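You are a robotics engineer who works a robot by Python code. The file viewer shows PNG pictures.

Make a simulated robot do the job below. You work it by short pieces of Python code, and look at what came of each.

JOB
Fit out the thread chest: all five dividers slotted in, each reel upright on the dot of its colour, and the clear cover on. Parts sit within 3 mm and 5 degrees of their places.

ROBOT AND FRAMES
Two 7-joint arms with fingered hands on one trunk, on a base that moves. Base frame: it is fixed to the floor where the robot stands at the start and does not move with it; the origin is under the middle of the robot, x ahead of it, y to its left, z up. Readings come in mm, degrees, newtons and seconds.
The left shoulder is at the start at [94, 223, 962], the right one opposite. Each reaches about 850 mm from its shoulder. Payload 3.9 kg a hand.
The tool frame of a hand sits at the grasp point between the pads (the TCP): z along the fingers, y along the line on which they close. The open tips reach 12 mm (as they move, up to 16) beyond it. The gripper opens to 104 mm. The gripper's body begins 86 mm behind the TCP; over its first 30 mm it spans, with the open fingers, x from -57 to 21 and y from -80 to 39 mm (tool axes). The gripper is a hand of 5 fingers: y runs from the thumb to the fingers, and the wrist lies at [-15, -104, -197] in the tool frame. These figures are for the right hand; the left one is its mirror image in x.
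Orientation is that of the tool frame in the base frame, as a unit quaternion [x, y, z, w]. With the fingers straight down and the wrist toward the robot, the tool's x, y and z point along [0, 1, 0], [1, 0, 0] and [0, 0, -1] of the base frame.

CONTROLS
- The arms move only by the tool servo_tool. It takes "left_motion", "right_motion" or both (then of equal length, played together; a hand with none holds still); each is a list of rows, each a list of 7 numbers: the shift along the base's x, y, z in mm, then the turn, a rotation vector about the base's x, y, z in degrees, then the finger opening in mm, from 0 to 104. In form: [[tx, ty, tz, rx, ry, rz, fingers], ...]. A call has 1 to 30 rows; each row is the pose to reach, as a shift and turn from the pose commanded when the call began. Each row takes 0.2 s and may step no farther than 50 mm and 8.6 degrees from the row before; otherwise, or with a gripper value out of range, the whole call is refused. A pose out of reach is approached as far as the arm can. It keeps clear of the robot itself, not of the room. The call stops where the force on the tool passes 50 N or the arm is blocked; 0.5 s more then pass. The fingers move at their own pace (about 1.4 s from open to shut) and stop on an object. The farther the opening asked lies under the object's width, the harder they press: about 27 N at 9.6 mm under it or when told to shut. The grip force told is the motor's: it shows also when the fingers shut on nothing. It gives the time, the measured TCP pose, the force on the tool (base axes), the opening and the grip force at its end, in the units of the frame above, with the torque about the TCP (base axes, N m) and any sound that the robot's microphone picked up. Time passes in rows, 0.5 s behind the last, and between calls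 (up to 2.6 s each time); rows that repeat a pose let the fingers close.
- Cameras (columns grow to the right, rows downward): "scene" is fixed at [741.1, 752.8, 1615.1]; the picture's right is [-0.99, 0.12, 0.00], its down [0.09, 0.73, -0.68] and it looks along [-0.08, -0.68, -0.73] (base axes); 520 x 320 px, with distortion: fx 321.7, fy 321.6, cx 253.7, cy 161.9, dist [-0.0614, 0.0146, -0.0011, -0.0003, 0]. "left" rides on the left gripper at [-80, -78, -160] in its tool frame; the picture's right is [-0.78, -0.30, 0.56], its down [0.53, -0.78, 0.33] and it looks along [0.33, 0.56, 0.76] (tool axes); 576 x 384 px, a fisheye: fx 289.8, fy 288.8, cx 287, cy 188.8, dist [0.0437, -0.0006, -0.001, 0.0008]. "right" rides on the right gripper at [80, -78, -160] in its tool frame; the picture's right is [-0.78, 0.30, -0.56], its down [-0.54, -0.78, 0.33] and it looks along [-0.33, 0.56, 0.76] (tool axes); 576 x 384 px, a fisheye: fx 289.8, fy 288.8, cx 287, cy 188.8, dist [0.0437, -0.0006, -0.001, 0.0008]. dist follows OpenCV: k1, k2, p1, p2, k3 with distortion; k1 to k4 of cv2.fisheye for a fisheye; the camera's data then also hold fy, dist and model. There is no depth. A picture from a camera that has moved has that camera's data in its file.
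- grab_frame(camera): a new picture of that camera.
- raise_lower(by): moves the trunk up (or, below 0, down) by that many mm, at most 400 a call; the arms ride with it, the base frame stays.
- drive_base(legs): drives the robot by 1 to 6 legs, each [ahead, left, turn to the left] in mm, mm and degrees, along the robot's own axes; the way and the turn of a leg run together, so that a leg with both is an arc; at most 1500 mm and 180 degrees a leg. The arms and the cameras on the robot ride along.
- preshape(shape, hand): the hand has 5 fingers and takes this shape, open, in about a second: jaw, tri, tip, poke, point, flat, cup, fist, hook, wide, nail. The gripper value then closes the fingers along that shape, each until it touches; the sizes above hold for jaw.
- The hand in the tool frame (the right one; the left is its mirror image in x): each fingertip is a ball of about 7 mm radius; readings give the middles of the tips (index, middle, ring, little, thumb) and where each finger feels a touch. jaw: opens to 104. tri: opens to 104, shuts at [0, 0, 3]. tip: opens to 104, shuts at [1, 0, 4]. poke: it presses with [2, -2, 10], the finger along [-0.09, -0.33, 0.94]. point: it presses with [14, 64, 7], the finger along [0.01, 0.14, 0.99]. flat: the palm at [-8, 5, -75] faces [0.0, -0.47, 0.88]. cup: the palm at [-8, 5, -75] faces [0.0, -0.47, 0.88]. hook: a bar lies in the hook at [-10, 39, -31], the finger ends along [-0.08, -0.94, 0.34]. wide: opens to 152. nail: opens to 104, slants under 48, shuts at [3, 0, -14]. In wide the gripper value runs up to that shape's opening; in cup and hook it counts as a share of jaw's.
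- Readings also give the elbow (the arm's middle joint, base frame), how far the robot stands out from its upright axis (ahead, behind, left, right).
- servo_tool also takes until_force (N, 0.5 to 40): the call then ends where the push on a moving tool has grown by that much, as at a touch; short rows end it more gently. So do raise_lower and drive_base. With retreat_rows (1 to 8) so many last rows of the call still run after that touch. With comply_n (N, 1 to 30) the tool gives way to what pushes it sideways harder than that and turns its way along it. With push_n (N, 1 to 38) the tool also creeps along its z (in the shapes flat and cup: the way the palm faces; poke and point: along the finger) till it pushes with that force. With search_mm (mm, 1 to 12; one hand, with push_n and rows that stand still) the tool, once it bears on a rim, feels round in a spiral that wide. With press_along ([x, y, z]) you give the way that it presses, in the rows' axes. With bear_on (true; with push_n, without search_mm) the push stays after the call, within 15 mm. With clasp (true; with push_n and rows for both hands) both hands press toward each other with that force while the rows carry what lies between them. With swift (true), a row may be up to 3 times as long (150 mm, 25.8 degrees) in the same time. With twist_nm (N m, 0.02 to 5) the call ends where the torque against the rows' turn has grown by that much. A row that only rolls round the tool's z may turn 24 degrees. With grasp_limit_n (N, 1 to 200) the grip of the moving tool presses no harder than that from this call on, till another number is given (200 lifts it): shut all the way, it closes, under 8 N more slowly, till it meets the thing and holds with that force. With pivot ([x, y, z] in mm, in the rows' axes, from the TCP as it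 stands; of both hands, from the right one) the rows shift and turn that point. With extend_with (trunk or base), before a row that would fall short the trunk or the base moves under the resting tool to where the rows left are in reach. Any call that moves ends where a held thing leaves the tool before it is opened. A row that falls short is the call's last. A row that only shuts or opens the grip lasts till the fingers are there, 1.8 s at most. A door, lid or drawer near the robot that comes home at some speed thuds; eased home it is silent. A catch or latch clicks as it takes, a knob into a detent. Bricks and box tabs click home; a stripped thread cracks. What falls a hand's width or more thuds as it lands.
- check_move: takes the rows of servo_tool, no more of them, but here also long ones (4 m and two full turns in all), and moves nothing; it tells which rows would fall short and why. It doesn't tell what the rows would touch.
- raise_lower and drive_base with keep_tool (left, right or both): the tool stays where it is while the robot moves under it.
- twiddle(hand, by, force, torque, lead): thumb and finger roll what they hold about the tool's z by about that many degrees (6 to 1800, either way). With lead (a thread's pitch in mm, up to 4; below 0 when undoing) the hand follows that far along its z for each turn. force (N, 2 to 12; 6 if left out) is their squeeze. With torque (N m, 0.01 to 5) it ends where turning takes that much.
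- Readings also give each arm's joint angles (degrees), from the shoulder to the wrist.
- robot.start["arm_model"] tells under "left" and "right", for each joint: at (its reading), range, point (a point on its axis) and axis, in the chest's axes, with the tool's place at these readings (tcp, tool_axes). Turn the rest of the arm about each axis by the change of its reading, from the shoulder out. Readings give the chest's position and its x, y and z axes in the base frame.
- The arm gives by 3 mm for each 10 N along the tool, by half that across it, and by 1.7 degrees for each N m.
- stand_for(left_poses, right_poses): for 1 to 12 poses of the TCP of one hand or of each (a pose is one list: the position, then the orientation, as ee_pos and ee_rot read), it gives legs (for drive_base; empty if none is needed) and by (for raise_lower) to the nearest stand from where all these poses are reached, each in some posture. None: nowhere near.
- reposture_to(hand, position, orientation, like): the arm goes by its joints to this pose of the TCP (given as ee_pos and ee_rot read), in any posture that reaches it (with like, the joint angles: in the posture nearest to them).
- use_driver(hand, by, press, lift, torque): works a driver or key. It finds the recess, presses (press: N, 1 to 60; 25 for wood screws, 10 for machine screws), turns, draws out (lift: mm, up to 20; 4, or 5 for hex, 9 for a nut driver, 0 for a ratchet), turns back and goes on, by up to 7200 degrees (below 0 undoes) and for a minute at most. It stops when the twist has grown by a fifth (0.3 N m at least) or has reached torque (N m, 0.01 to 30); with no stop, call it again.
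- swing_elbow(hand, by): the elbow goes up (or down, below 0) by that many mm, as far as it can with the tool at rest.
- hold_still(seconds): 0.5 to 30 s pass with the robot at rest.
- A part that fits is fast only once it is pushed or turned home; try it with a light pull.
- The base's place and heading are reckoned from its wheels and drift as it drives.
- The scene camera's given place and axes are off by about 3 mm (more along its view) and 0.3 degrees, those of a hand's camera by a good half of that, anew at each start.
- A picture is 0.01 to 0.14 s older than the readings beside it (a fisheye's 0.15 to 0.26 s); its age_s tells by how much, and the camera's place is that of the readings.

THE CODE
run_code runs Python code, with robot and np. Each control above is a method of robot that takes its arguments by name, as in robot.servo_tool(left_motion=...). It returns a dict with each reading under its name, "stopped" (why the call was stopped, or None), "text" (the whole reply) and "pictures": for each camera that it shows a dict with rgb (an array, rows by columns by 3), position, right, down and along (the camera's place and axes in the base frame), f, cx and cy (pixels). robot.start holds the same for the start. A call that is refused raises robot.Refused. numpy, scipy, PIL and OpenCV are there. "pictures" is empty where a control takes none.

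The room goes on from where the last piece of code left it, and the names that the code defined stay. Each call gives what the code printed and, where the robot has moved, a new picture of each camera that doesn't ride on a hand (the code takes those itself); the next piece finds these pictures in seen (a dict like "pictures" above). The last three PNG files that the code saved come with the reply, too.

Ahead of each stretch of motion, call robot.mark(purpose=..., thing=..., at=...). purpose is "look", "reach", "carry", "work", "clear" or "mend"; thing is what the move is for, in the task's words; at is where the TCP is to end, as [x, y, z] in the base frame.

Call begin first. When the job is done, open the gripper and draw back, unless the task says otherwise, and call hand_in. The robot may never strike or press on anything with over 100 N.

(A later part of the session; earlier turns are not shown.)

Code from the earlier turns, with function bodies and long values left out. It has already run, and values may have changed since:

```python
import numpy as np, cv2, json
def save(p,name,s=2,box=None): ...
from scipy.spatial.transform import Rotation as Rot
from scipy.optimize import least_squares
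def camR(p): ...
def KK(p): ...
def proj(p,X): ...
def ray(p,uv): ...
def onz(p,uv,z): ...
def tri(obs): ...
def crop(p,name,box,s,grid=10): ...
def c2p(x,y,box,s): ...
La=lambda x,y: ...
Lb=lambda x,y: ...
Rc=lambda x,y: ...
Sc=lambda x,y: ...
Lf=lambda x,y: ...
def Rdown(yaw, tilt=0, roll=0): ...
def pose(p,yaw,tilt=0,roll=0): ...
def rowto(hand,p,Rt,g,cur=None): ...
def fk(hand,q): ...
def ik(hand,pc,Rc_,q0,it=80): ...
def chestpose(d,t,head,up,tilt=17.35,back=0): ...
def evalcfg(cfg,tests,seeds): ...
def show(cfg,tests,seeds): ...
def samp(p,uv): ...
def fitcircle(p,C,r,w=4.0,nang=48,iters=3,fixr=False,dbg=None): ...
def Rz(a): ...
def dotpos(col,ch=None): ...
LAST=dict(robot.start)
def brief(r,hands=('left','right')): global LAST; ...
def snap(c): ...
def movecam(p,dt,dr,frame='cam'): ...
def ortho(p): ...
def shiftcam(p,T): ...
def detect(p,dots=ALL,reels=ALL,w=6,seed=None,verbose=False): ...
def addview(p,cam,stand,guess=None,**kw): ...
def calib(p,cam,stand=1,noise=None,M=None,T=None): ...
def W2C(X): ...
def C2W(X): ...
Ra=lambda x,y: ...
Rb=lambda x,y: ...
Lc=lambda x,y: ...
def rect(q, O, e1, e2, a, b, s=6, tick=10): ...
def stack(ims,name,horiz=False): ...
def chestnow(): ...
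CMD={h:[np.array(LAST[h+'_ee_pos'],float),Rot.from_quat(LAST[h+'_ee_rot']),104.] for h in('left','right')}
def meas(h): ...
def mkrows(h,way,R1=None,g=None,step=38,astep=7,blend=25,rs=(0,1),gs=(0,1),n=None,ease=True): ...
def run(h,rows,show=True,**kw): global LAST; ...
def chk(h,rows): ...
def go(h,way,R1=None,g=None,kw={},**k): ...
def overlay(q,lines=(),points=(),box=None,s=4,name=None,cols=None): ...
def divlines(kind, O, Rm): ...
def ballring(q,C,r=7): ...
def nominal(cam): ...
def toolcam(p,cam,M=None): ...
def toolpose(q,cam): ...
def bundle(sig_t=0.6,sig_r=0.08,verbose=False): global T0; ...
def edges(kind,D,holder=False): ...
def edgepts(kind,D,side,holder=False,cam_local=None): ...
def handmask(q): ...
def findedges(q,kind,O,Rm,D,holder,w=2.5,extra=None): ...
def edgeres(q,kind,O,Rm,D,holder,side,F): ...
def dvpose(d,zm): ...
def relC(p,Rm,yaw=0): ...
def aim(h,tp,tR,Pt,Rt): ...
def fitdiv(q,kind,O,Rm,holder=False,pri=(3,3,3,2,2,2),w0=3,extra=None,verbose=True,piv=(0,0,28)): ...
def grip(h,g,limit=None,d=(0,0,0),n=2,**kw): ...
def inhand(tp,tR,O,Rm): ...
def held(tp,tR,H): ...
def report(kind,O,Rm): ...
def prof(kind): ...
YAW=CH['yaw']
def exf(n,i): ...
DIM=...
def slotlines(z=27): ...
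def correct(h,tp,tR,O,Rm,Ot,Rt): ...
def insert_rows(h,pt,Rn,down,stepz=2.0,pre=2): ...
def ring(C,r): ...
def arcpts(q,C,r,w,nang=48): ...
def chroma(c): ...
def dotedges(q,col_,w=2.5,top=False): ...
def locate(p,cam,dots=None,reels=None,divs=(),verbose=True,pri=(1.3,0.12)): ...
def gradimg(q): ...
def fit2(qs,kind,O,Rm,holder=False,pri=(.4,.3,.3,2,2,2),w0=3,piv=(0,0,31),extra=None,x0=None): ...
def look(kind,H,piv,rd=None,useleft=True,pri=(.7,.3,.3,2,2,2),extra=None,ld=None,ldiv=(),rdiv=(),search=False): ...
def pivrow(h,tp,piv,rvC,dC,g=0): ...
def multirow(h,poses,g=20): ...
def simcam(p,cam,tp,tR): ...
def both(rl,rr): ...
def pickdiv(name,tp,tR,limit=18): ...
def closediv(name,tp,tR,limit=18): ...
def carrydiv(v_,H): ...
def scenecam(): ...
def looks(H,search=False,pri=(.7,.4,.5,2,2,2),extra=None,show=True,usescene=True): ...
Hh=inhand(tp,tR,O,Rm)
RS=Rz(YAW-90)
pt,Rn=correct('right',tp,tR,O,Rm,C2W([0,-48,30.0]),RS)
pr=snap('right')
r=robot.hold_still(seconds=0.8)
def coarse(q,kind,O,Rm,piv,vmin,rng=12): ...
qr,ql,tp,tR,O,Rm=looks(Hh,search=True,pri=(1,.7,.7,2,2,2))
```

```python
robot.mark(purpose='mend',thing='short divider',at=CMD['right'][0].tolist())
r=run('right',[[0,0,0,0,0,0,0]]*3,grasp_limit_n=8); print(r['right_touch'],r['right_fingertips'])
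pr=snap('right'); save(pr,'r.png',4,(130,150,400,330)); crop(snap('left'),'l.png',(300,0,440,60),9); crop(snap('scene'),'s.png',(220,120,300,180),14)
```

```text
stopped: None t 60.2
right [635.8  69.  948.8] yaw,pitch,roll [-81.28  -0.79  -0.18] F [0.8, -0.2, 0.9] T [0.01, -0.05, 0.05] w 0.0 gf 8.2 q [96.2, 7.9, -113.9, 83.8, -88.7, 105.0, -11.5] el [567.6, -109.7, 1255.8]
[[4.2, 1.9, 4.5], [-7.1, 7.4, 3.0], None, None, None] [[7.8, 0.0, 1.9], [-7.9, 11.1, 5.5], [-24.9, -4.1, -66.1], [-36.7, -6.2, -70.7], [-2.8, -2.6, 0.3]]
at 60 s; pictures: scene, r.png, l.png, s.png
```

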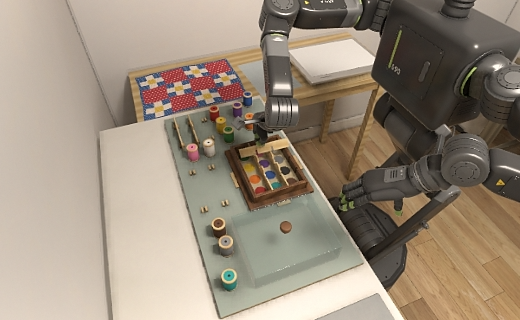

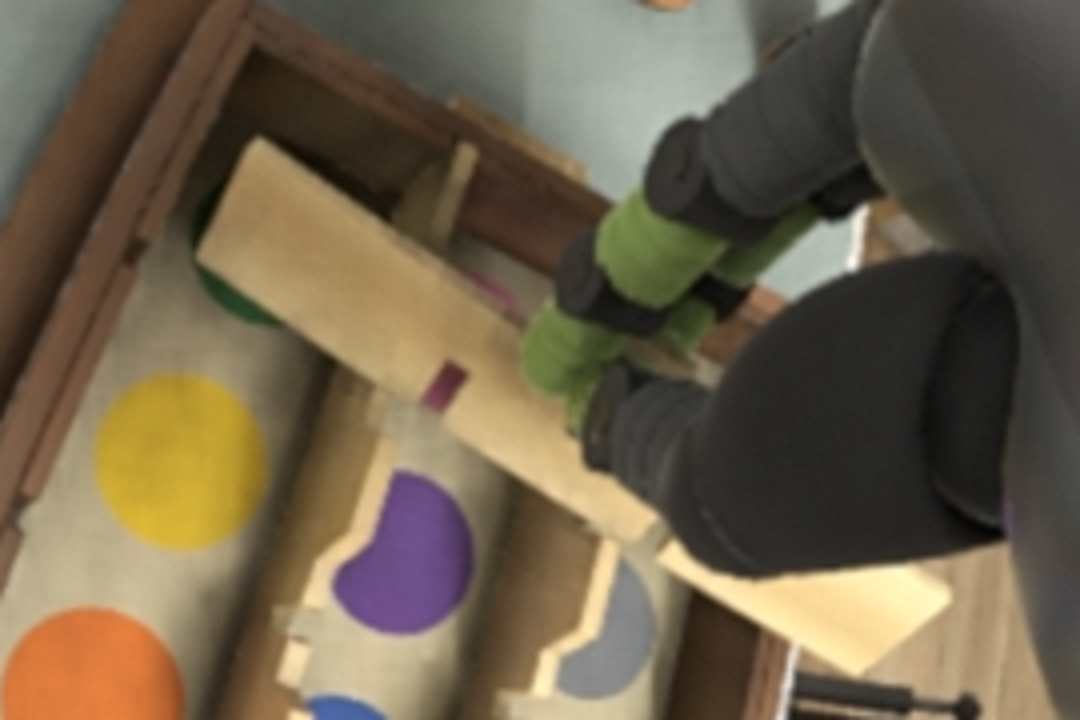

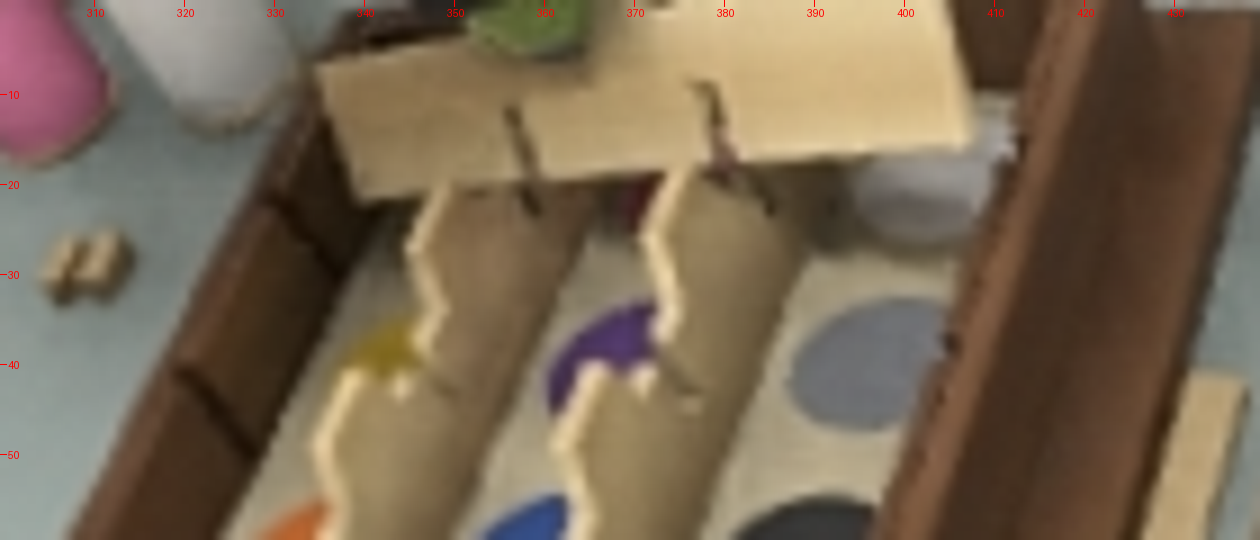

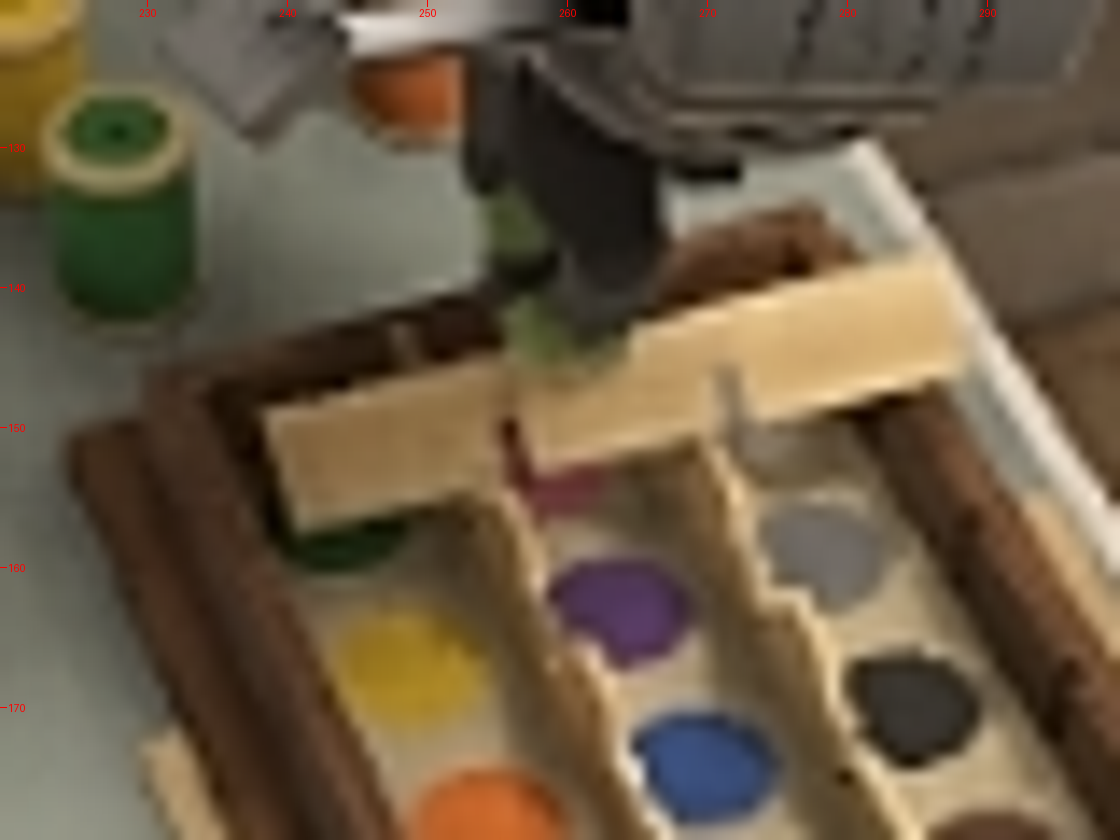

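```python
pr=snap('right'); qr=locate(pr,'right'); pl=snap('left'); ql=locate(pl,'left',divs=['P1','P2']); qs=scenecam()
tp,tR=toolpose(qr,'right'); print('tool',relC(tp,tR,-90))
cr=lambda x,y:c2p(x,y,(130,150),4); cl=lambda x,y:c2p(x,y,(300,0),9); cs=lambda x,y:c2p(x,y,(220,120),14)
ob=[(qr,cr(196,258),[-2,75,0]),(qr,cr(258,138),[-2,75,28.5]),(qr,cr(858,673),[-2,-75,0]),(qr,cr(950,602),[-2,-75,28.5]),(ql,cl(360,203),[-2,75,0]),(ql,cl(318,70),[-2,75,28.5]),(ql,cl(973,143),[-2,-75,0]),(qs,cs(300,535),[-2,75,0]),(qs,cs(972,365),[-2,-75,0])]
def pf(x): return C2W(x[:3]),RS@Rot.from_rotvec(x[3:],degrees=True).as_matrix()
so=least_squares(lambda x:np.concatenate([proj(q_,pf(x)[0]+pf(x)[1]@np.array(X,float))[0]-uv for q_,uv,X in ob]),[0,-48,30,0,30,0]); print(so.x,so.fun.round(1))
O,Rm=fit2([qr,ql,qs],'S',*pf(so.x),pri=(2,2,2,2,2,2),w0=2); report('S',O,Rm)
print('euler zyx rel',Rot.from_matrix(RS.T@Rm).as_euler('ZXY',degrees=True))
for nm,t in zip(['index','middle','ring','little','thumb'],LAST['right_fingertips']):
    w=tp+tR.apply(t); print(nm,'chest',W2C(w).round(1),'divider frame',((w-O)@Rm).round(1))
for t in LAST['right_touch']:
    if t is not None: print('touch',((tp+tR.apply(t)-O)@Rm).round(1))
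for y in(75,24,0,-24,-75): print(y,[W2C(O+Rm@[x,y,0]).round(1) for x in(-2,2)])
print('tab top',W2C(O+Rm@[0,0,40.5]))
overlay(qr,slotlines()+divlines('S',O,Rm)+[ballring(qr,tp+tR.apply(LAST['right_fingertips'][i])) for i in(0,1,4)],box=(150,165,390,330),s=5.5,name='a.png')
```

```text
locate grey:19 black:25 purple:24 blue:30 yellow:37 orange:41 red:20 r_white:48 r_pink:48 r_purple:48 r_blue:10 r_green:48 r_yellow:35 r_orange:48 r_red:45 [-0.27  0.72  1.74 -0.03 -0.01 -0.08  0.19  0.14] med 0.49 sd [0.09 0.1  0.04 0.02 0.02 0.01]
locate grey:31 black:31 brown:17 purple:11 blue:16 teal:10 r_grey:19 r_brown:48 [ 1.55 -2.03 -2.52 -0.17 -0.1  -0.1   0.03  0.1 ] med 0.43 sd [0.59 0.42 0.21 0.05 0.06 0.03]
tool (array([  0.1 , -51.21,  63.03]), array([-0.96,  0.34, -4.78]))
[ -8.9  -40.1   33.27  -9.3   27.7  -16.84] [ 0.9 -0.3 -0.6  1.3 -0.7  0.5  0.5 -1.1  0.2 -0.6 -0.1 -1.1 -0.9  0.5 -0.1 -0.4 -0.2  0.4]
fit n [64, 39, 71] dx [-1.32  0.42 -0.26 -0.19 -1.42 -0.04] med 0.13 sd [0.13 0.13 0.08 0.1  0.24 0.12]
  bottom ends [ 62.55 -57.48  16.28] [-79.45 -21.7   50.15] top ends [ 65.28 -70.64  41.62] [-76.73 -34.86  75.49]
euler zyx rel [-14.14 -13.02  24.94]
index chest [  7.9 -51.9  61.1] divider frame [-6.  12.1 31.8]
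middle chest [ -8.7 -61.7  57.8] divider frame [ 8.9 -0.5 31.8]
ring chest [-23.9 -44.  129.2] divider frame [-30.8 -35.2  85.3]
little chest [-35.5 -40.8 133.8] divider frame [-31.8 -47.9  86.8]
thumb chest [ -2.5 -48.4  62.7] divider frame [-6.5  1.1 30.7]
touch [-2.4  9.5 30. ]
touch [ 4.5 -0.9 32.4]
75 [array([ 63. , -55.7,  17.1]), array([ 61.8, -59.2,  15.5])]
24 [array([ 14.9, -43.6,  28.6]), array([ 13.6, -47. ,  27. ])]
0 [array([ -7.8, -37.9,  34. ]), array([ -9.1, -41.3,  32.4])]
-24 [array([-30.5, -32.2,  39.4]), array([-31.8, -35.6,  37.8])]
-75 [array([-78.7, -20. ,  50.9]), array([-79.9, -23.4,  49.3])]
tab top [ -4.6  -58.17  69.  ]
at 60 s; pictures: a.png
```

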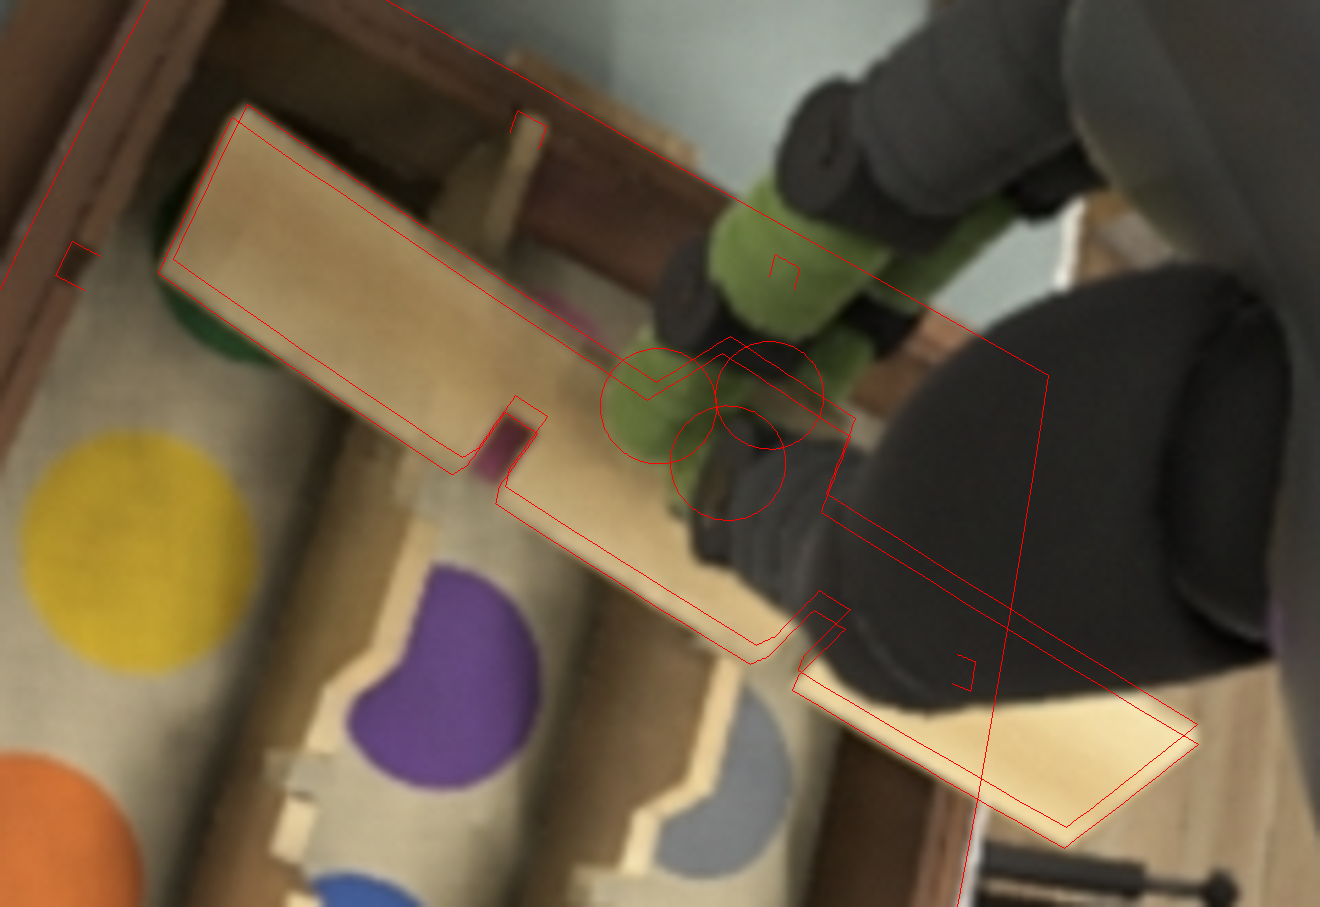

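```python
Hh=inhand(tp,tR,O,Rm)
for v_ in(-48,0,48):
    ps=[(CMD['right'][0]+[0,0,30],CMD['right'][1])]+[correct('right',tp,tR,O,Rm,C2W([0,v_,z]),RS) for z in(45,10)]
    print(v_,chk('right',multirow('right',ps,0)), relC(*ps[-1],-90))
robot.mark(purpose='mend',thing='short divider',at=(CMD['right'][0]+[0,0,5]).tolist())
r=run('right',[[0,0,z,0,0,0,0] for z in(1,2.5,4,5)]); print(r['right_touch'],r['right_fingertips'])
qr,ql,tp,tR,O,Rm=looks(Hh,pri=(1,1,1,3,3,3))
```

```text
-48 every row is in reach (array([  4.48, -41.27,  43.13]), array([-26.7 , -10.35,  11.63]))
0 every row is in reach (array([ 4.48,  6.73, 43.13]), array([-26.7 , -10.35,  11.63]))
48 right hand would fall short: row 2, 3 (row 2: joint 2, 6 at its end (1 is at the shoulder); short by 5.0 mm and 1.0 degrees; no clear posture reaches the last pose from here; it does with the base 71.0 mm ahead and 71.0 to the left; it does with the tool turned by [13.0, 7.0, 2.0] degrees about the base axes; with extend_with the robot looks for a place from which the rows are in reach) (array([ 4.48, 54.73, 43.13]), array([-26.7 , -10.35,  11.63]))
stopped: None t 61.5
right [633.5  68.5 955.1] yaw,pitch,roll [-81.28  -0.9   -0.3 ] F [-0.3, -0.9, -0.2] T [0.01, -0.01, 0.01] w 0.0 gf 5.8 q [96.6, 8.1, -113.6, 84.1, -88.4, 105.4, -11.6] el [569.3, -110.7, 1259.3]
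[None, [-6.8, 5.9, 3.7], None, None, None] [[7.8, 0.0, 1.9], [-8.0, 9.9, 6.5], [-24.9, -4.1, -66.1], [-36.7, -6.2, -70.7], [-2.8, -2.6, 0.3]]
locate grey:21 black:25 purple:25 blue:28 green:16 yellow:34 orange:39 red:23 r_white:48 r_pink:48 r_purple:48 r_blue:8 r_green:48 r_yellow:37 r_orange:48 r_red:47 [-0.99  0.43 -0.98 -0.04 -0.03 -0.03  0.19  0.13] med 0.46 sd [0.1  0.1  0.04 0.02 0.02 0.01]
locate white:15 grey:31 black:31 brown:17 blue:13 teal:12 r_grey:21 r_brown:48 [ 0.12 -2.02 -2.7  -0.18  0.04 -0.    0.06  0.05] med 0.53 sd [0.53 0.51 0.24 0.06 0.05 0.03]
tool (array([ -0.62, -50.29,  67.65]), array([-0.97,  0.4 , -4.79]))
 if unmoved in hand:  bottom ends [ 61.78 -56.58  20.84] [-80.18 -20.77  54.87] top ends [ 64.53 -69.73  46.17] [-77.43 -33.93  80.2 ]
fit n [65] dx [-0.06 -0.22 -0.22 -0.61 -2.27 -3.29] med 0.1 sd [0.3  0.33 0.2  0.39 0.3  0.46]
  bottom ends [ 59.29 -60.69  17.94] [-79.56 -18.18  56.73] top ends [ 62.72 -72.95  43.64] [-76.14 -30.44  82.43]
fit n [67, 38, 64] dx [-0.22 -0.46 -0.03 -0.4  -2.21 -2.91] med 0.11 sd [0.13 0.13 0.07 0.1  0.24 0.13]
  bottom ends [ 59.46 -60.28  18.65] [-79.82 -18.4   56.57] top ends [ 62.78 -72.54  44.36] [-76.5  -30.65  82.28]
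at 62 s; pictures: scene, a.png, b.png
```

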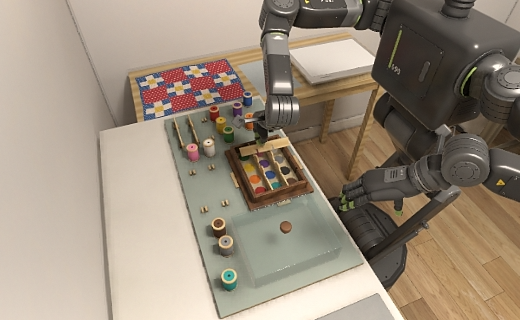

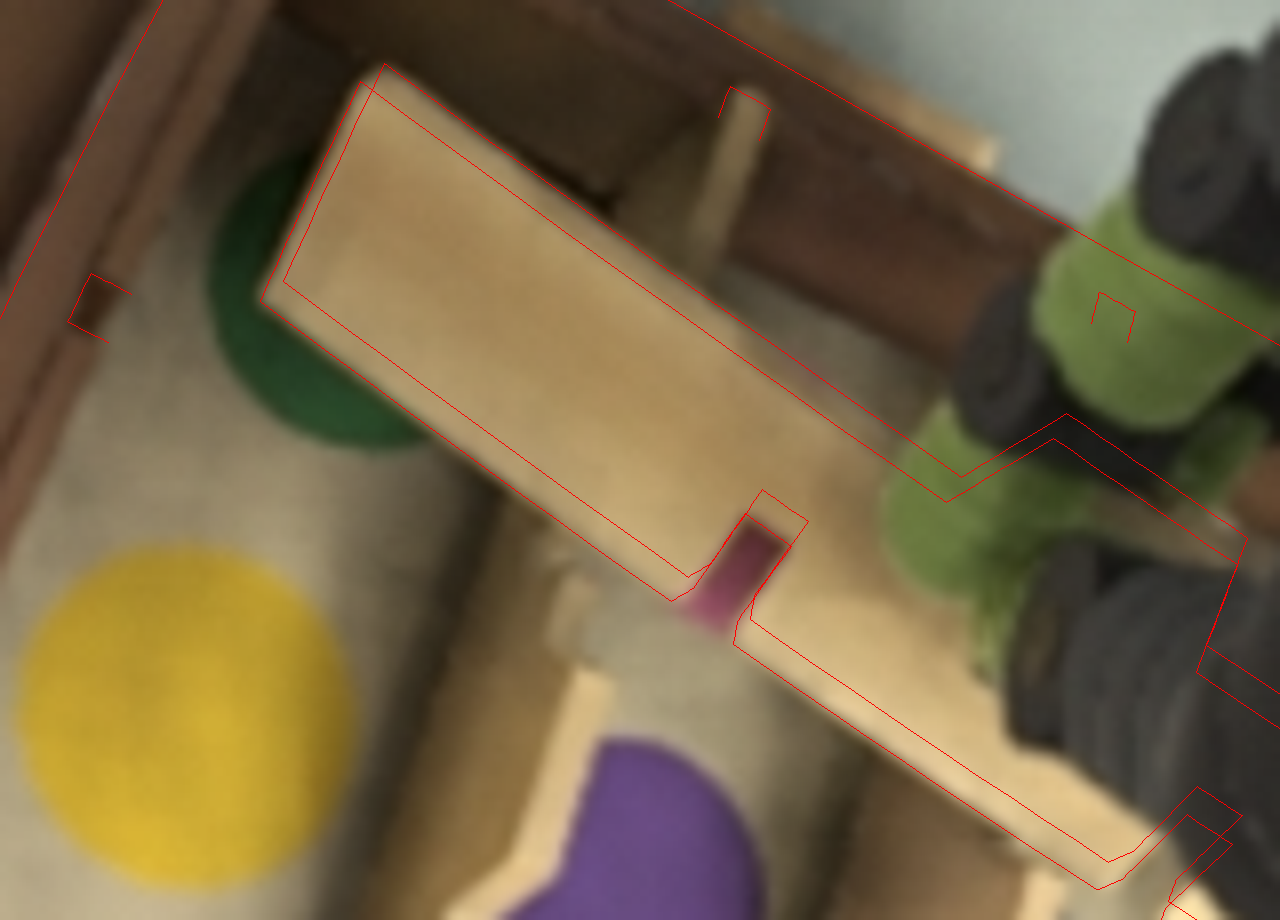

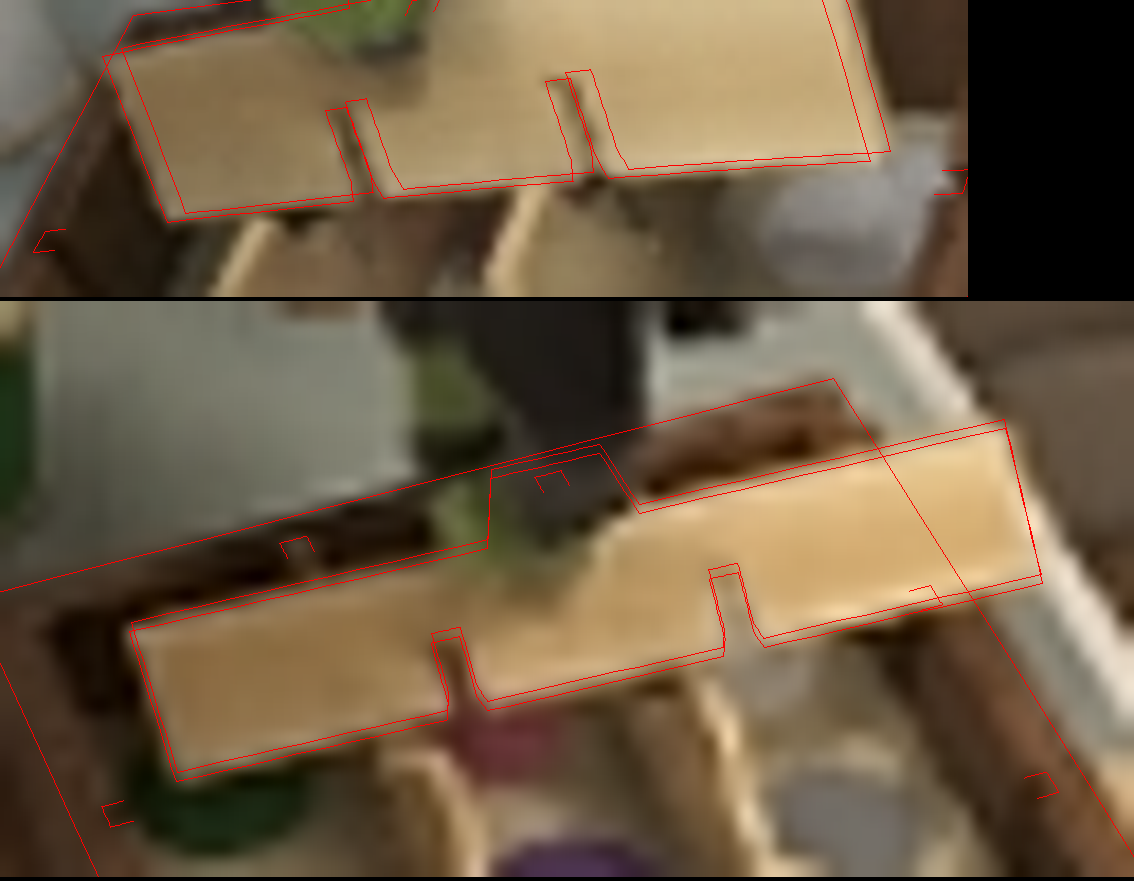

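```python
Hh=inhand(tp,tR,O,Rm)
pt,Rn=correct('right',tp,tR,O,Rm,C2W([0,-48,36]),RS)
robot.mark(purpose='mend',thing='short divider',at=pt.tolist())
p0=CMD['right'][0]
print(relC(pt,Rn,-90),W2C(p0))
r=go('right',[p0+[0,0,6],pt+[0,0,9],pt],Rn,step=6,astep=5,blend=4,rs=(.08,.8)); print(r['right_touch'],r['right_fingertips'])
qr,ql,tp,tR,O,Rm=looks(Hh,pri=(1,1,1,3,3,3),search=True)
save(qr,'r.png',2)
```

```text
(array([  5.4 , -42.24,  69.75]), array([-24.29, -11.69,  14.19])) [  0.46 -49.46  68.68]
stopped: None t 64.1
right [638.1  75.2 955.2] yaw,pitch,roll [-64.14 -25.4    9.28] F [0.1, 0.1, -0.3] T [0.0, 0.0, 0.0] w 0.0 gf 8.0 q [96.0, -5.1, -124.2, 87.0, -103.7, 115.0, -11.2] el [548.7, -38.6, 1251.9]
[None, [-4.3, 5.9, 3.7], None, None, [-0.5, 0.3, 3.4]] [[7.4, 0.4, 2.8], [-7.9, 10.4, 5.3], [-24.9, -4.1, -66.1], [-36.7, -6.2, -70.7], [-2.0, -2.6, 0.8]]
locate white:11 grey:23 blue:15 green:29 yellow:35 orange:38 red:25 r_white:35 r_pink:41 r_purple:17 r_green:34 r_yellow:27 r_red:23 [ 0.45 -1.65  0.46 -0.16 -0.03 -0.06  0.24  0.18] med 0.45 sd [0.09 0.12 0.06 0.02 0.02 0.02]
locate white:12 grey:30 black:20 brown:17 blue:14 teal:11 r_grey:21 r_brown:48 [ 0.61 -2.82 -2.5  -0.33 -0.02 -0.05  0.13  0.03] med 0.34 sd [0.54 0.45 0.25 0.06 0.05 0.04]
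tool (array([  5.44, -44.86,  70.7 ]), array([-23.97, -11.85,  14.2 ]))
 if unmoved in hand:  bottom ends [ 76.22 -49.7   37.86] [-74.09 -49.33  38.01] top ends [ 76.25 -49.93  66.54] [-74.06 -49.57  66.69]
coarse [  4.91   1.5    4.   -12.  ]
fit n [80] dx [ -1.22   0.35  -0.77   0.48  -3.55 -11.24] med 0.13 sd [0.18 0.36 0.16 0.36 0.2  0.38]
  bottom ends [ 75.15 -65.03  38.1 ] [-72.2  -35.41  36.34] top ends [ 75.12 -63.47  66.73] [-72.23 -33.86  64.97]
fit n [80, 23, 45] dx [ -1.16   0.5   -0.78   0.32  -3.43 -11.41] med 0.13 sd [0.18 0.11 0.14 0.14 0.19 0.14]
  bottom ends [ 75.18 -65.24  37.88] [-72.08 -35.18  36.53] top ends [ 75.23 -63.76  66.51] [-72.04 -33.69  65.17]
at 64 s; pictures: scene, a.png, b.png, r.png
```

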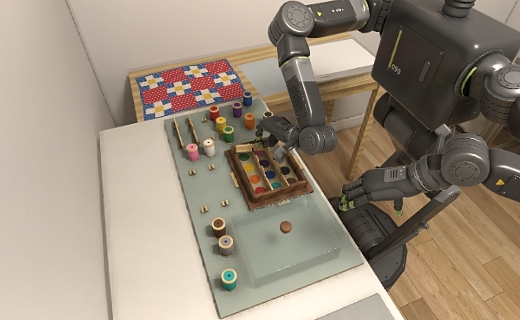

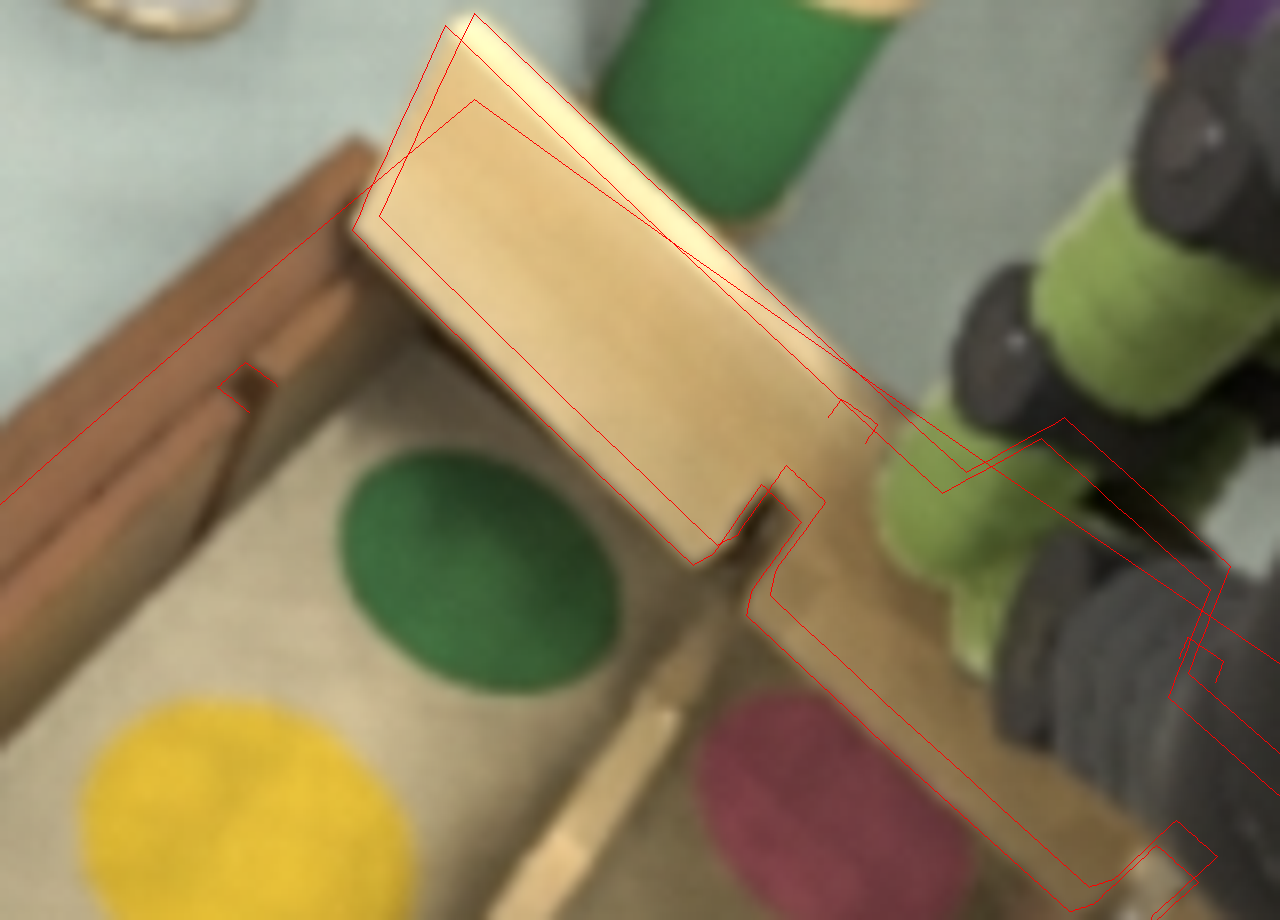

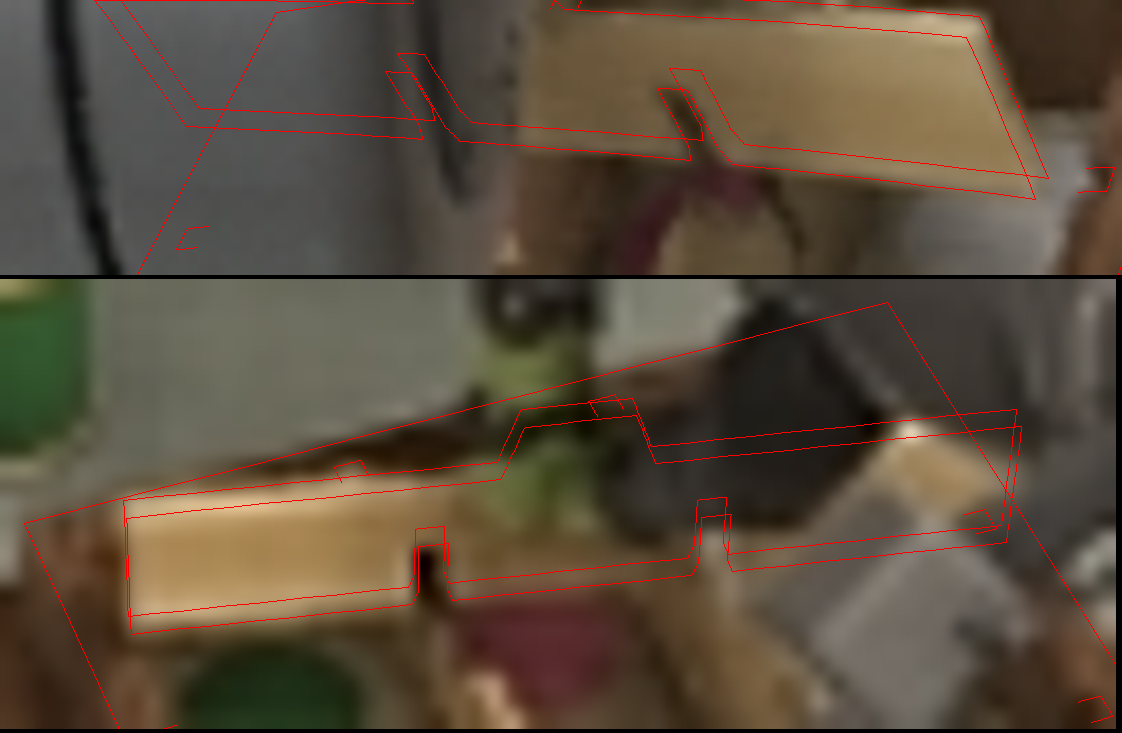

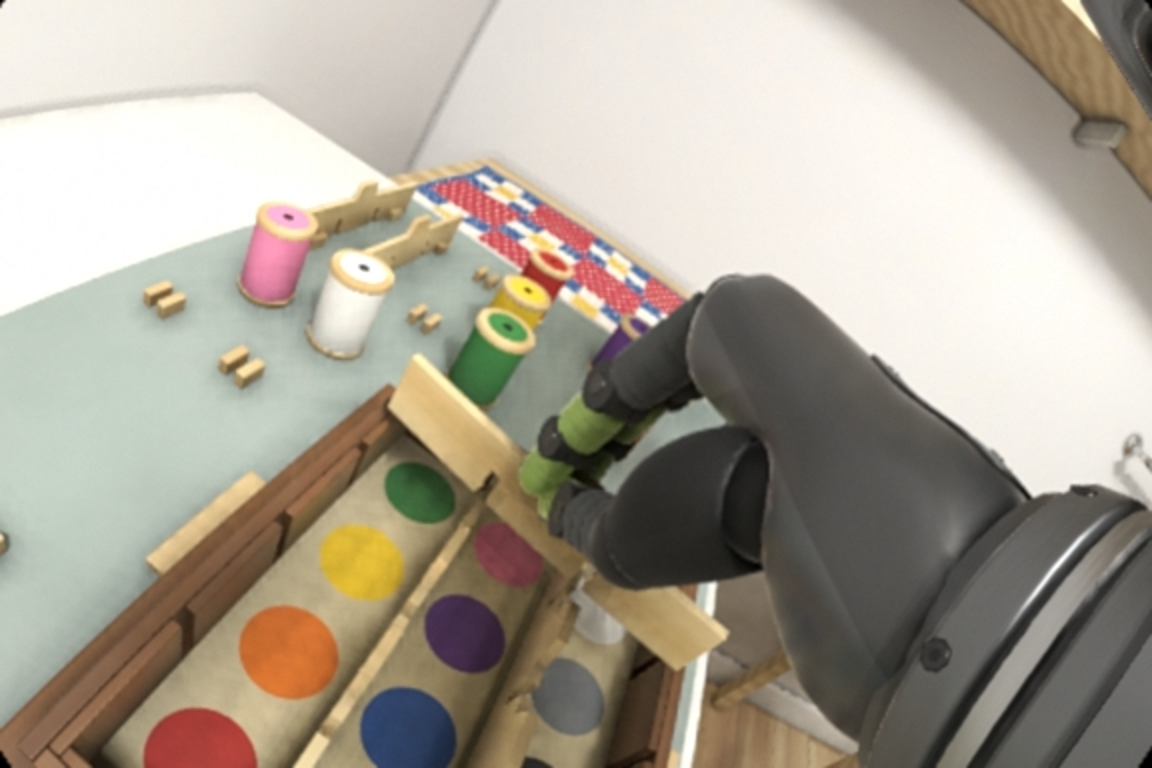

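```python
Hh=inhand(tp,tR,O,Rm)
pt,Rn=correct('right',tp,tR,O,Rm,C2W([0,-48,31]),RS)
p0=CMD['right'][0]; print(relC(pt,Rn,-90))
for nm,X in (('thumb knuckle',[-2,-24,-24]),('thumb mid',[0,-40,-55]),('thumb base',[0,-50,-90]),('wrist',[-15,-104,-197]),('cam',[80,-78,-160]),('ring knuckle',[-28,20,-30])): print(nm,W2C(pt+Rn.apply(X)).round(0))
r=go('right',[pt+[0,0,5],pt],Rn,n=6,blend=3,rs=(0,.7)); print(r['right_touch'],r['right_fingertips'])
qr,ql,tp,tR,O,Rm=looks(Hh,pri=(1,1,1,3,3,3),search=True,usescene=False)
overlay(qr,slotlines()+divlines('S',O,Rm),box=(170,175,380,340),s=6,name='a.png')
```

```text
(array([  3.  , -41.07,  63.78]), array([-20.14, -14.29,  25.21]))
thumb knuckle [-15. -15.  76.]
thumb mid [-29.   8.  99.]
thumb base [-43.  26. 127.]
wrist [-109.   95.  201.]
cam [ -5. 106. 192.]
ring knuckle [-23. -62.  94.]
stopped: None t 65.5
right [634.3  76.6 949.2] yaw,pitch,roll [-52.64 -22.84   9.86] F [-0.2, 0.3, 0.2] T [-0.01, 0.0, 0.02] w 0.0 gf 7.5 q [96.9, -0.6, -123.4, 97.9, -112.7, 111.6, -13.2] el [556.4, -65.1, 1254.8]
[None, [-6.9, 5.6, 3.7], None, None, [-0.4, 0.2, 2.8]] [[7.4, 0.4, 2.8], [-8.7, 9.7, 5.0], [-24.9, -4.1, -66.1], [-36.7, -6.2, -70.7], [-2.1, -3.6, 2.0]]
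locate purple:24 blue:42 teal:16 green:20 yellow:34 orange:37 red:33 r_white:33 r_pink:48 r_green:32 r_yellow:21 r_orange:15 r_red:11 [ 2.56 -1.91  0.76 -0.26 -0.14 -0.16  0.22  0.2 ] med 0.38 sd [0.11 0.13 0.06 0.02 0.02 0.02]
locate black:23 brown:17 purple:10 blue:22 teal:11 r_grey:20 r_brown:48 [ 0.33 -1.76 -2.86 -0.11  0.03 -0.05  0.09  0.13] med 0.31 sd [0.64 0.45 0.26 0.05 0.07 0.03]
tool (array([  2.41, -43.28,  64.7 ]), array([-20.11, -14.31,  25.48]))
 if unmoved in hand:  bottom ends [ 74.51 -47.52  30.92] [-75.8  -48.06  31.08] top ends [ 74.54 -47.35  59.59] [-75.77 -47.89  59.76]
coarse [ 5.12 -1.5  -2.   -7.5 ]
fit n [76] dx [-0.16 -0.18  0.04 -1.29 -1.16 -7.8 ] med 0.15 sd [0.25 0.37 0.25 0.39 0.23 0.38]
  bottom ends [ 72.92 -58.16  29.45] [-76.03 -38.26  32.66] top ends [ 73.63 -57.45  58.11] [-75.32 -37.55  61.32]
fit n [75, 32] dx [ 0.09 -0.89 -0.29 -0.56 -1.2  -7.08] med 0.14 sd [0.18 0.14 0.16 0.15 0.22 0.15]
  bottom ends [ 72.74 -57.52  30.06] [-76.48 -39.51  31.39] top ends [ 73.08 -56.77  58.73] [-76.13 -38.75  60.05]
at 65 s; pictures: scene, b.png, a.png
```

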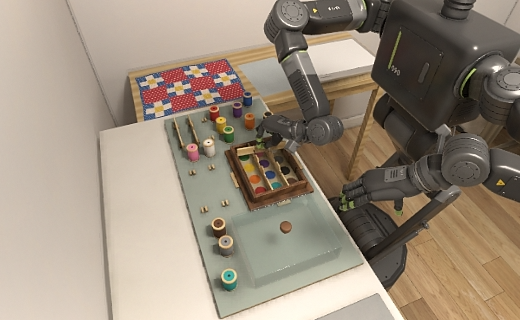

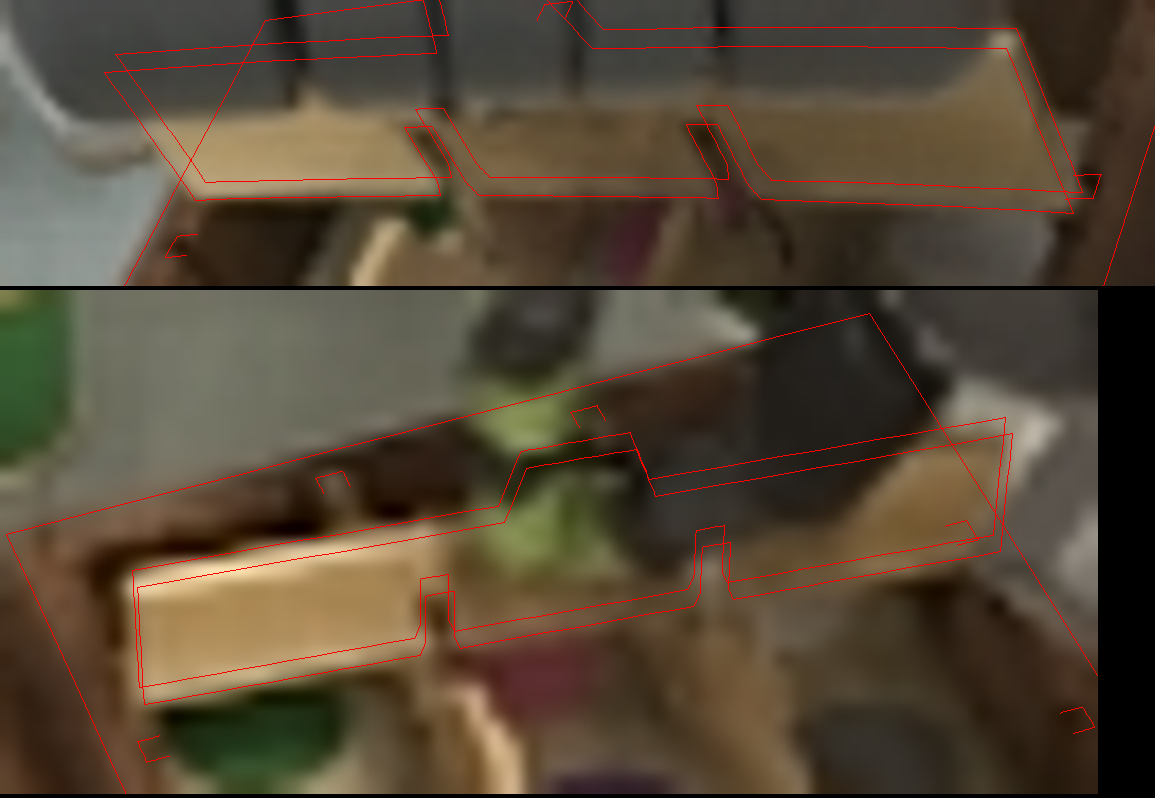

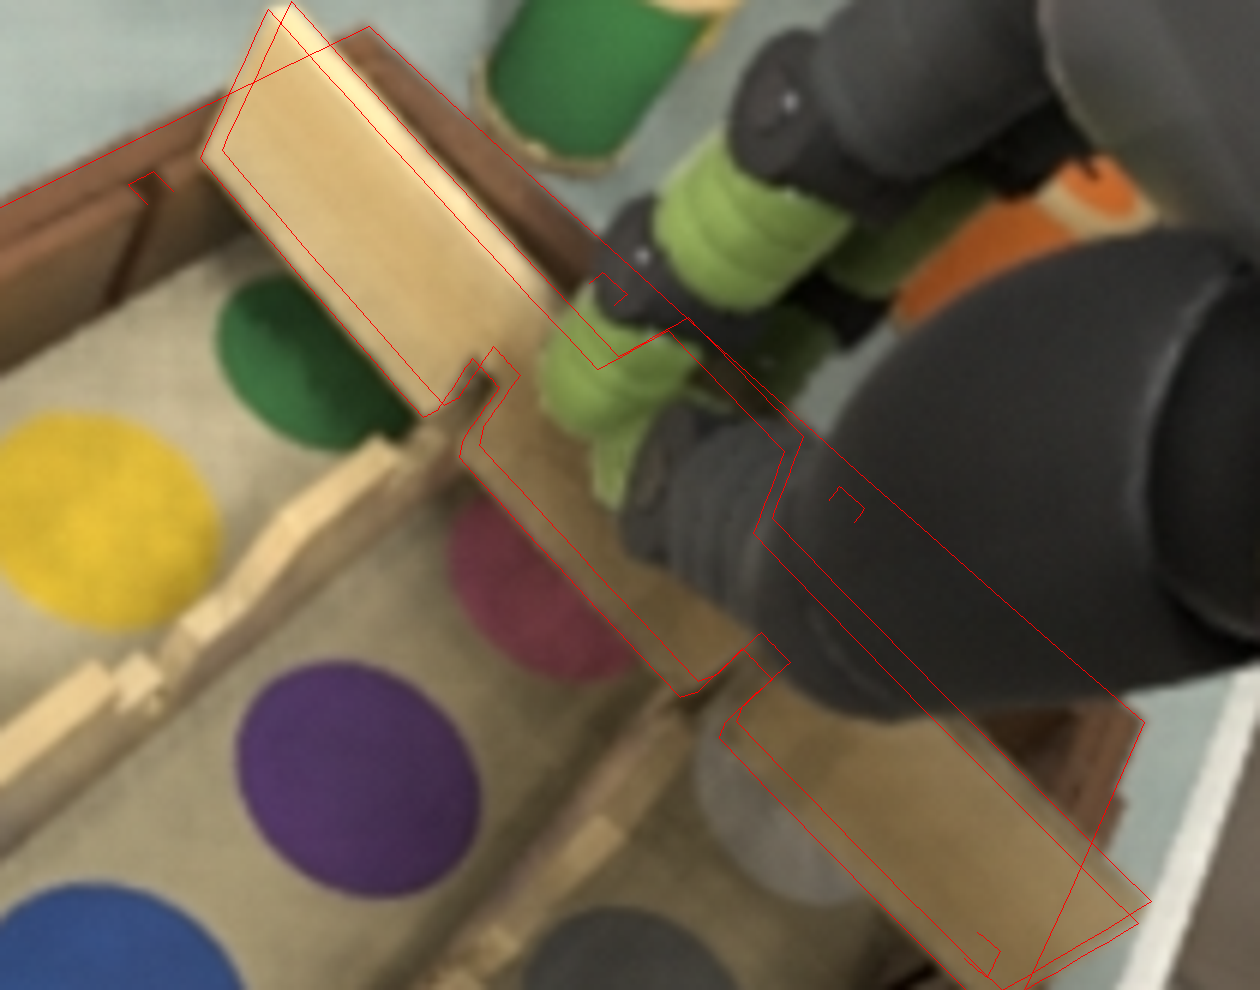

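```python
Hh=inhand(tp,tR,O,Rm)
r=robot.hold_still(seconds=0.6); brief(r,['right']); print(r['right_touch'],r['right_fingertips'])
qr,ql,tp,tR,O,Rm=looks(Hh,pri=(1,1,1,3,3,3),search=True,usescene=False)
overlay(qr,slotlines()+divlines('S',O,Rm),box=(170,175,380,340),s=6,name='a.png')
```

```text
stopped: None t 66.1
right [634.   76.6 949.4] yaw,pitch,roll [-52.64 -22.84   9.86] F [0.4, 0.0, -0.5] T [-0.01, -0.06, -0.03] w 0.0 gf 8.1 q [96.9, -0.6, -123.4, 97.9, -112.6, 111.7, -13.2] el [556.4, -64.5, 1253.2]
[None, [-7.2, 5.1, 3.7], None, None, [-0.6, -0.2, 2.4]] [[7.4, 0.4, 2.8], [-8.7, 9.7, 5.0], [-24.9, -4.1, -66.1], [-36.7, -6.2, -70.7], [-2.1, -3.6, 2.0]]
locate purple:25 blue:42 teal:16 green:20 yellow:35 orange:36 red:31 r_white:41 r_pink:48 r_green:36 r_yellow:32 r_orange:12 r_red:25 [ 1.79 -0.93  1.29 -0.17 -0.1  -0.05  0.22  0.18] med 0.41 sd [0.09 0.12 0.06 0.02 0.02 0.02]
locate black:21 brown:17 purple:9 blue:18 teal:13 r_grey:20 r_brown:48 [ 0.32 -0.75 -2.36 -0.05  0.03 -0.11  0.07  0.07] med 0.31 sd [0.63 0.49 0.25 0.06 0.07 0.03]
tool (array([  2.37, -43.3 ,  63.84]), array([-20.21, -14.4 ,  25.39]))
 if unmoved in hand:  bottom ends [ 72.74 -57.69  29.37] [-76.45 -39.45  30.35] top ends [ 73.03 -56.9   58.03] [-76.16 -38.67  59.02]
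coarse [ 5.15  0.   -2.    0.5 ]
fit n [76] dx [-0.31  0.48  0.29 -0.56 -0.1  -0.52] med 0.18 sd [0.29 0.37 0.27 0.41 0.24 0.39]
  bottom ends [ 72.86 -58.15  28.94] [-76.14 -38.51  31.35] top ends [ 73.43 -57.34  57.6 ] [-75.57 -37.71  60.01]
fit n [77, 31] dx [-0.09 -0.15  0.08  0.14 -0.15  0.15] med 0.16 sd [0.19 0.17 0.17 0.18 0.22 0.17]
  bottom ends [ 72.69 -57.47  29.62] [-76.55 -39.64  30.26] top ends [ 72.92 -56.6   58.28] [-76.32 -38.77  58.92]
at 66 s; pictures: scene, b.png, a.png
```

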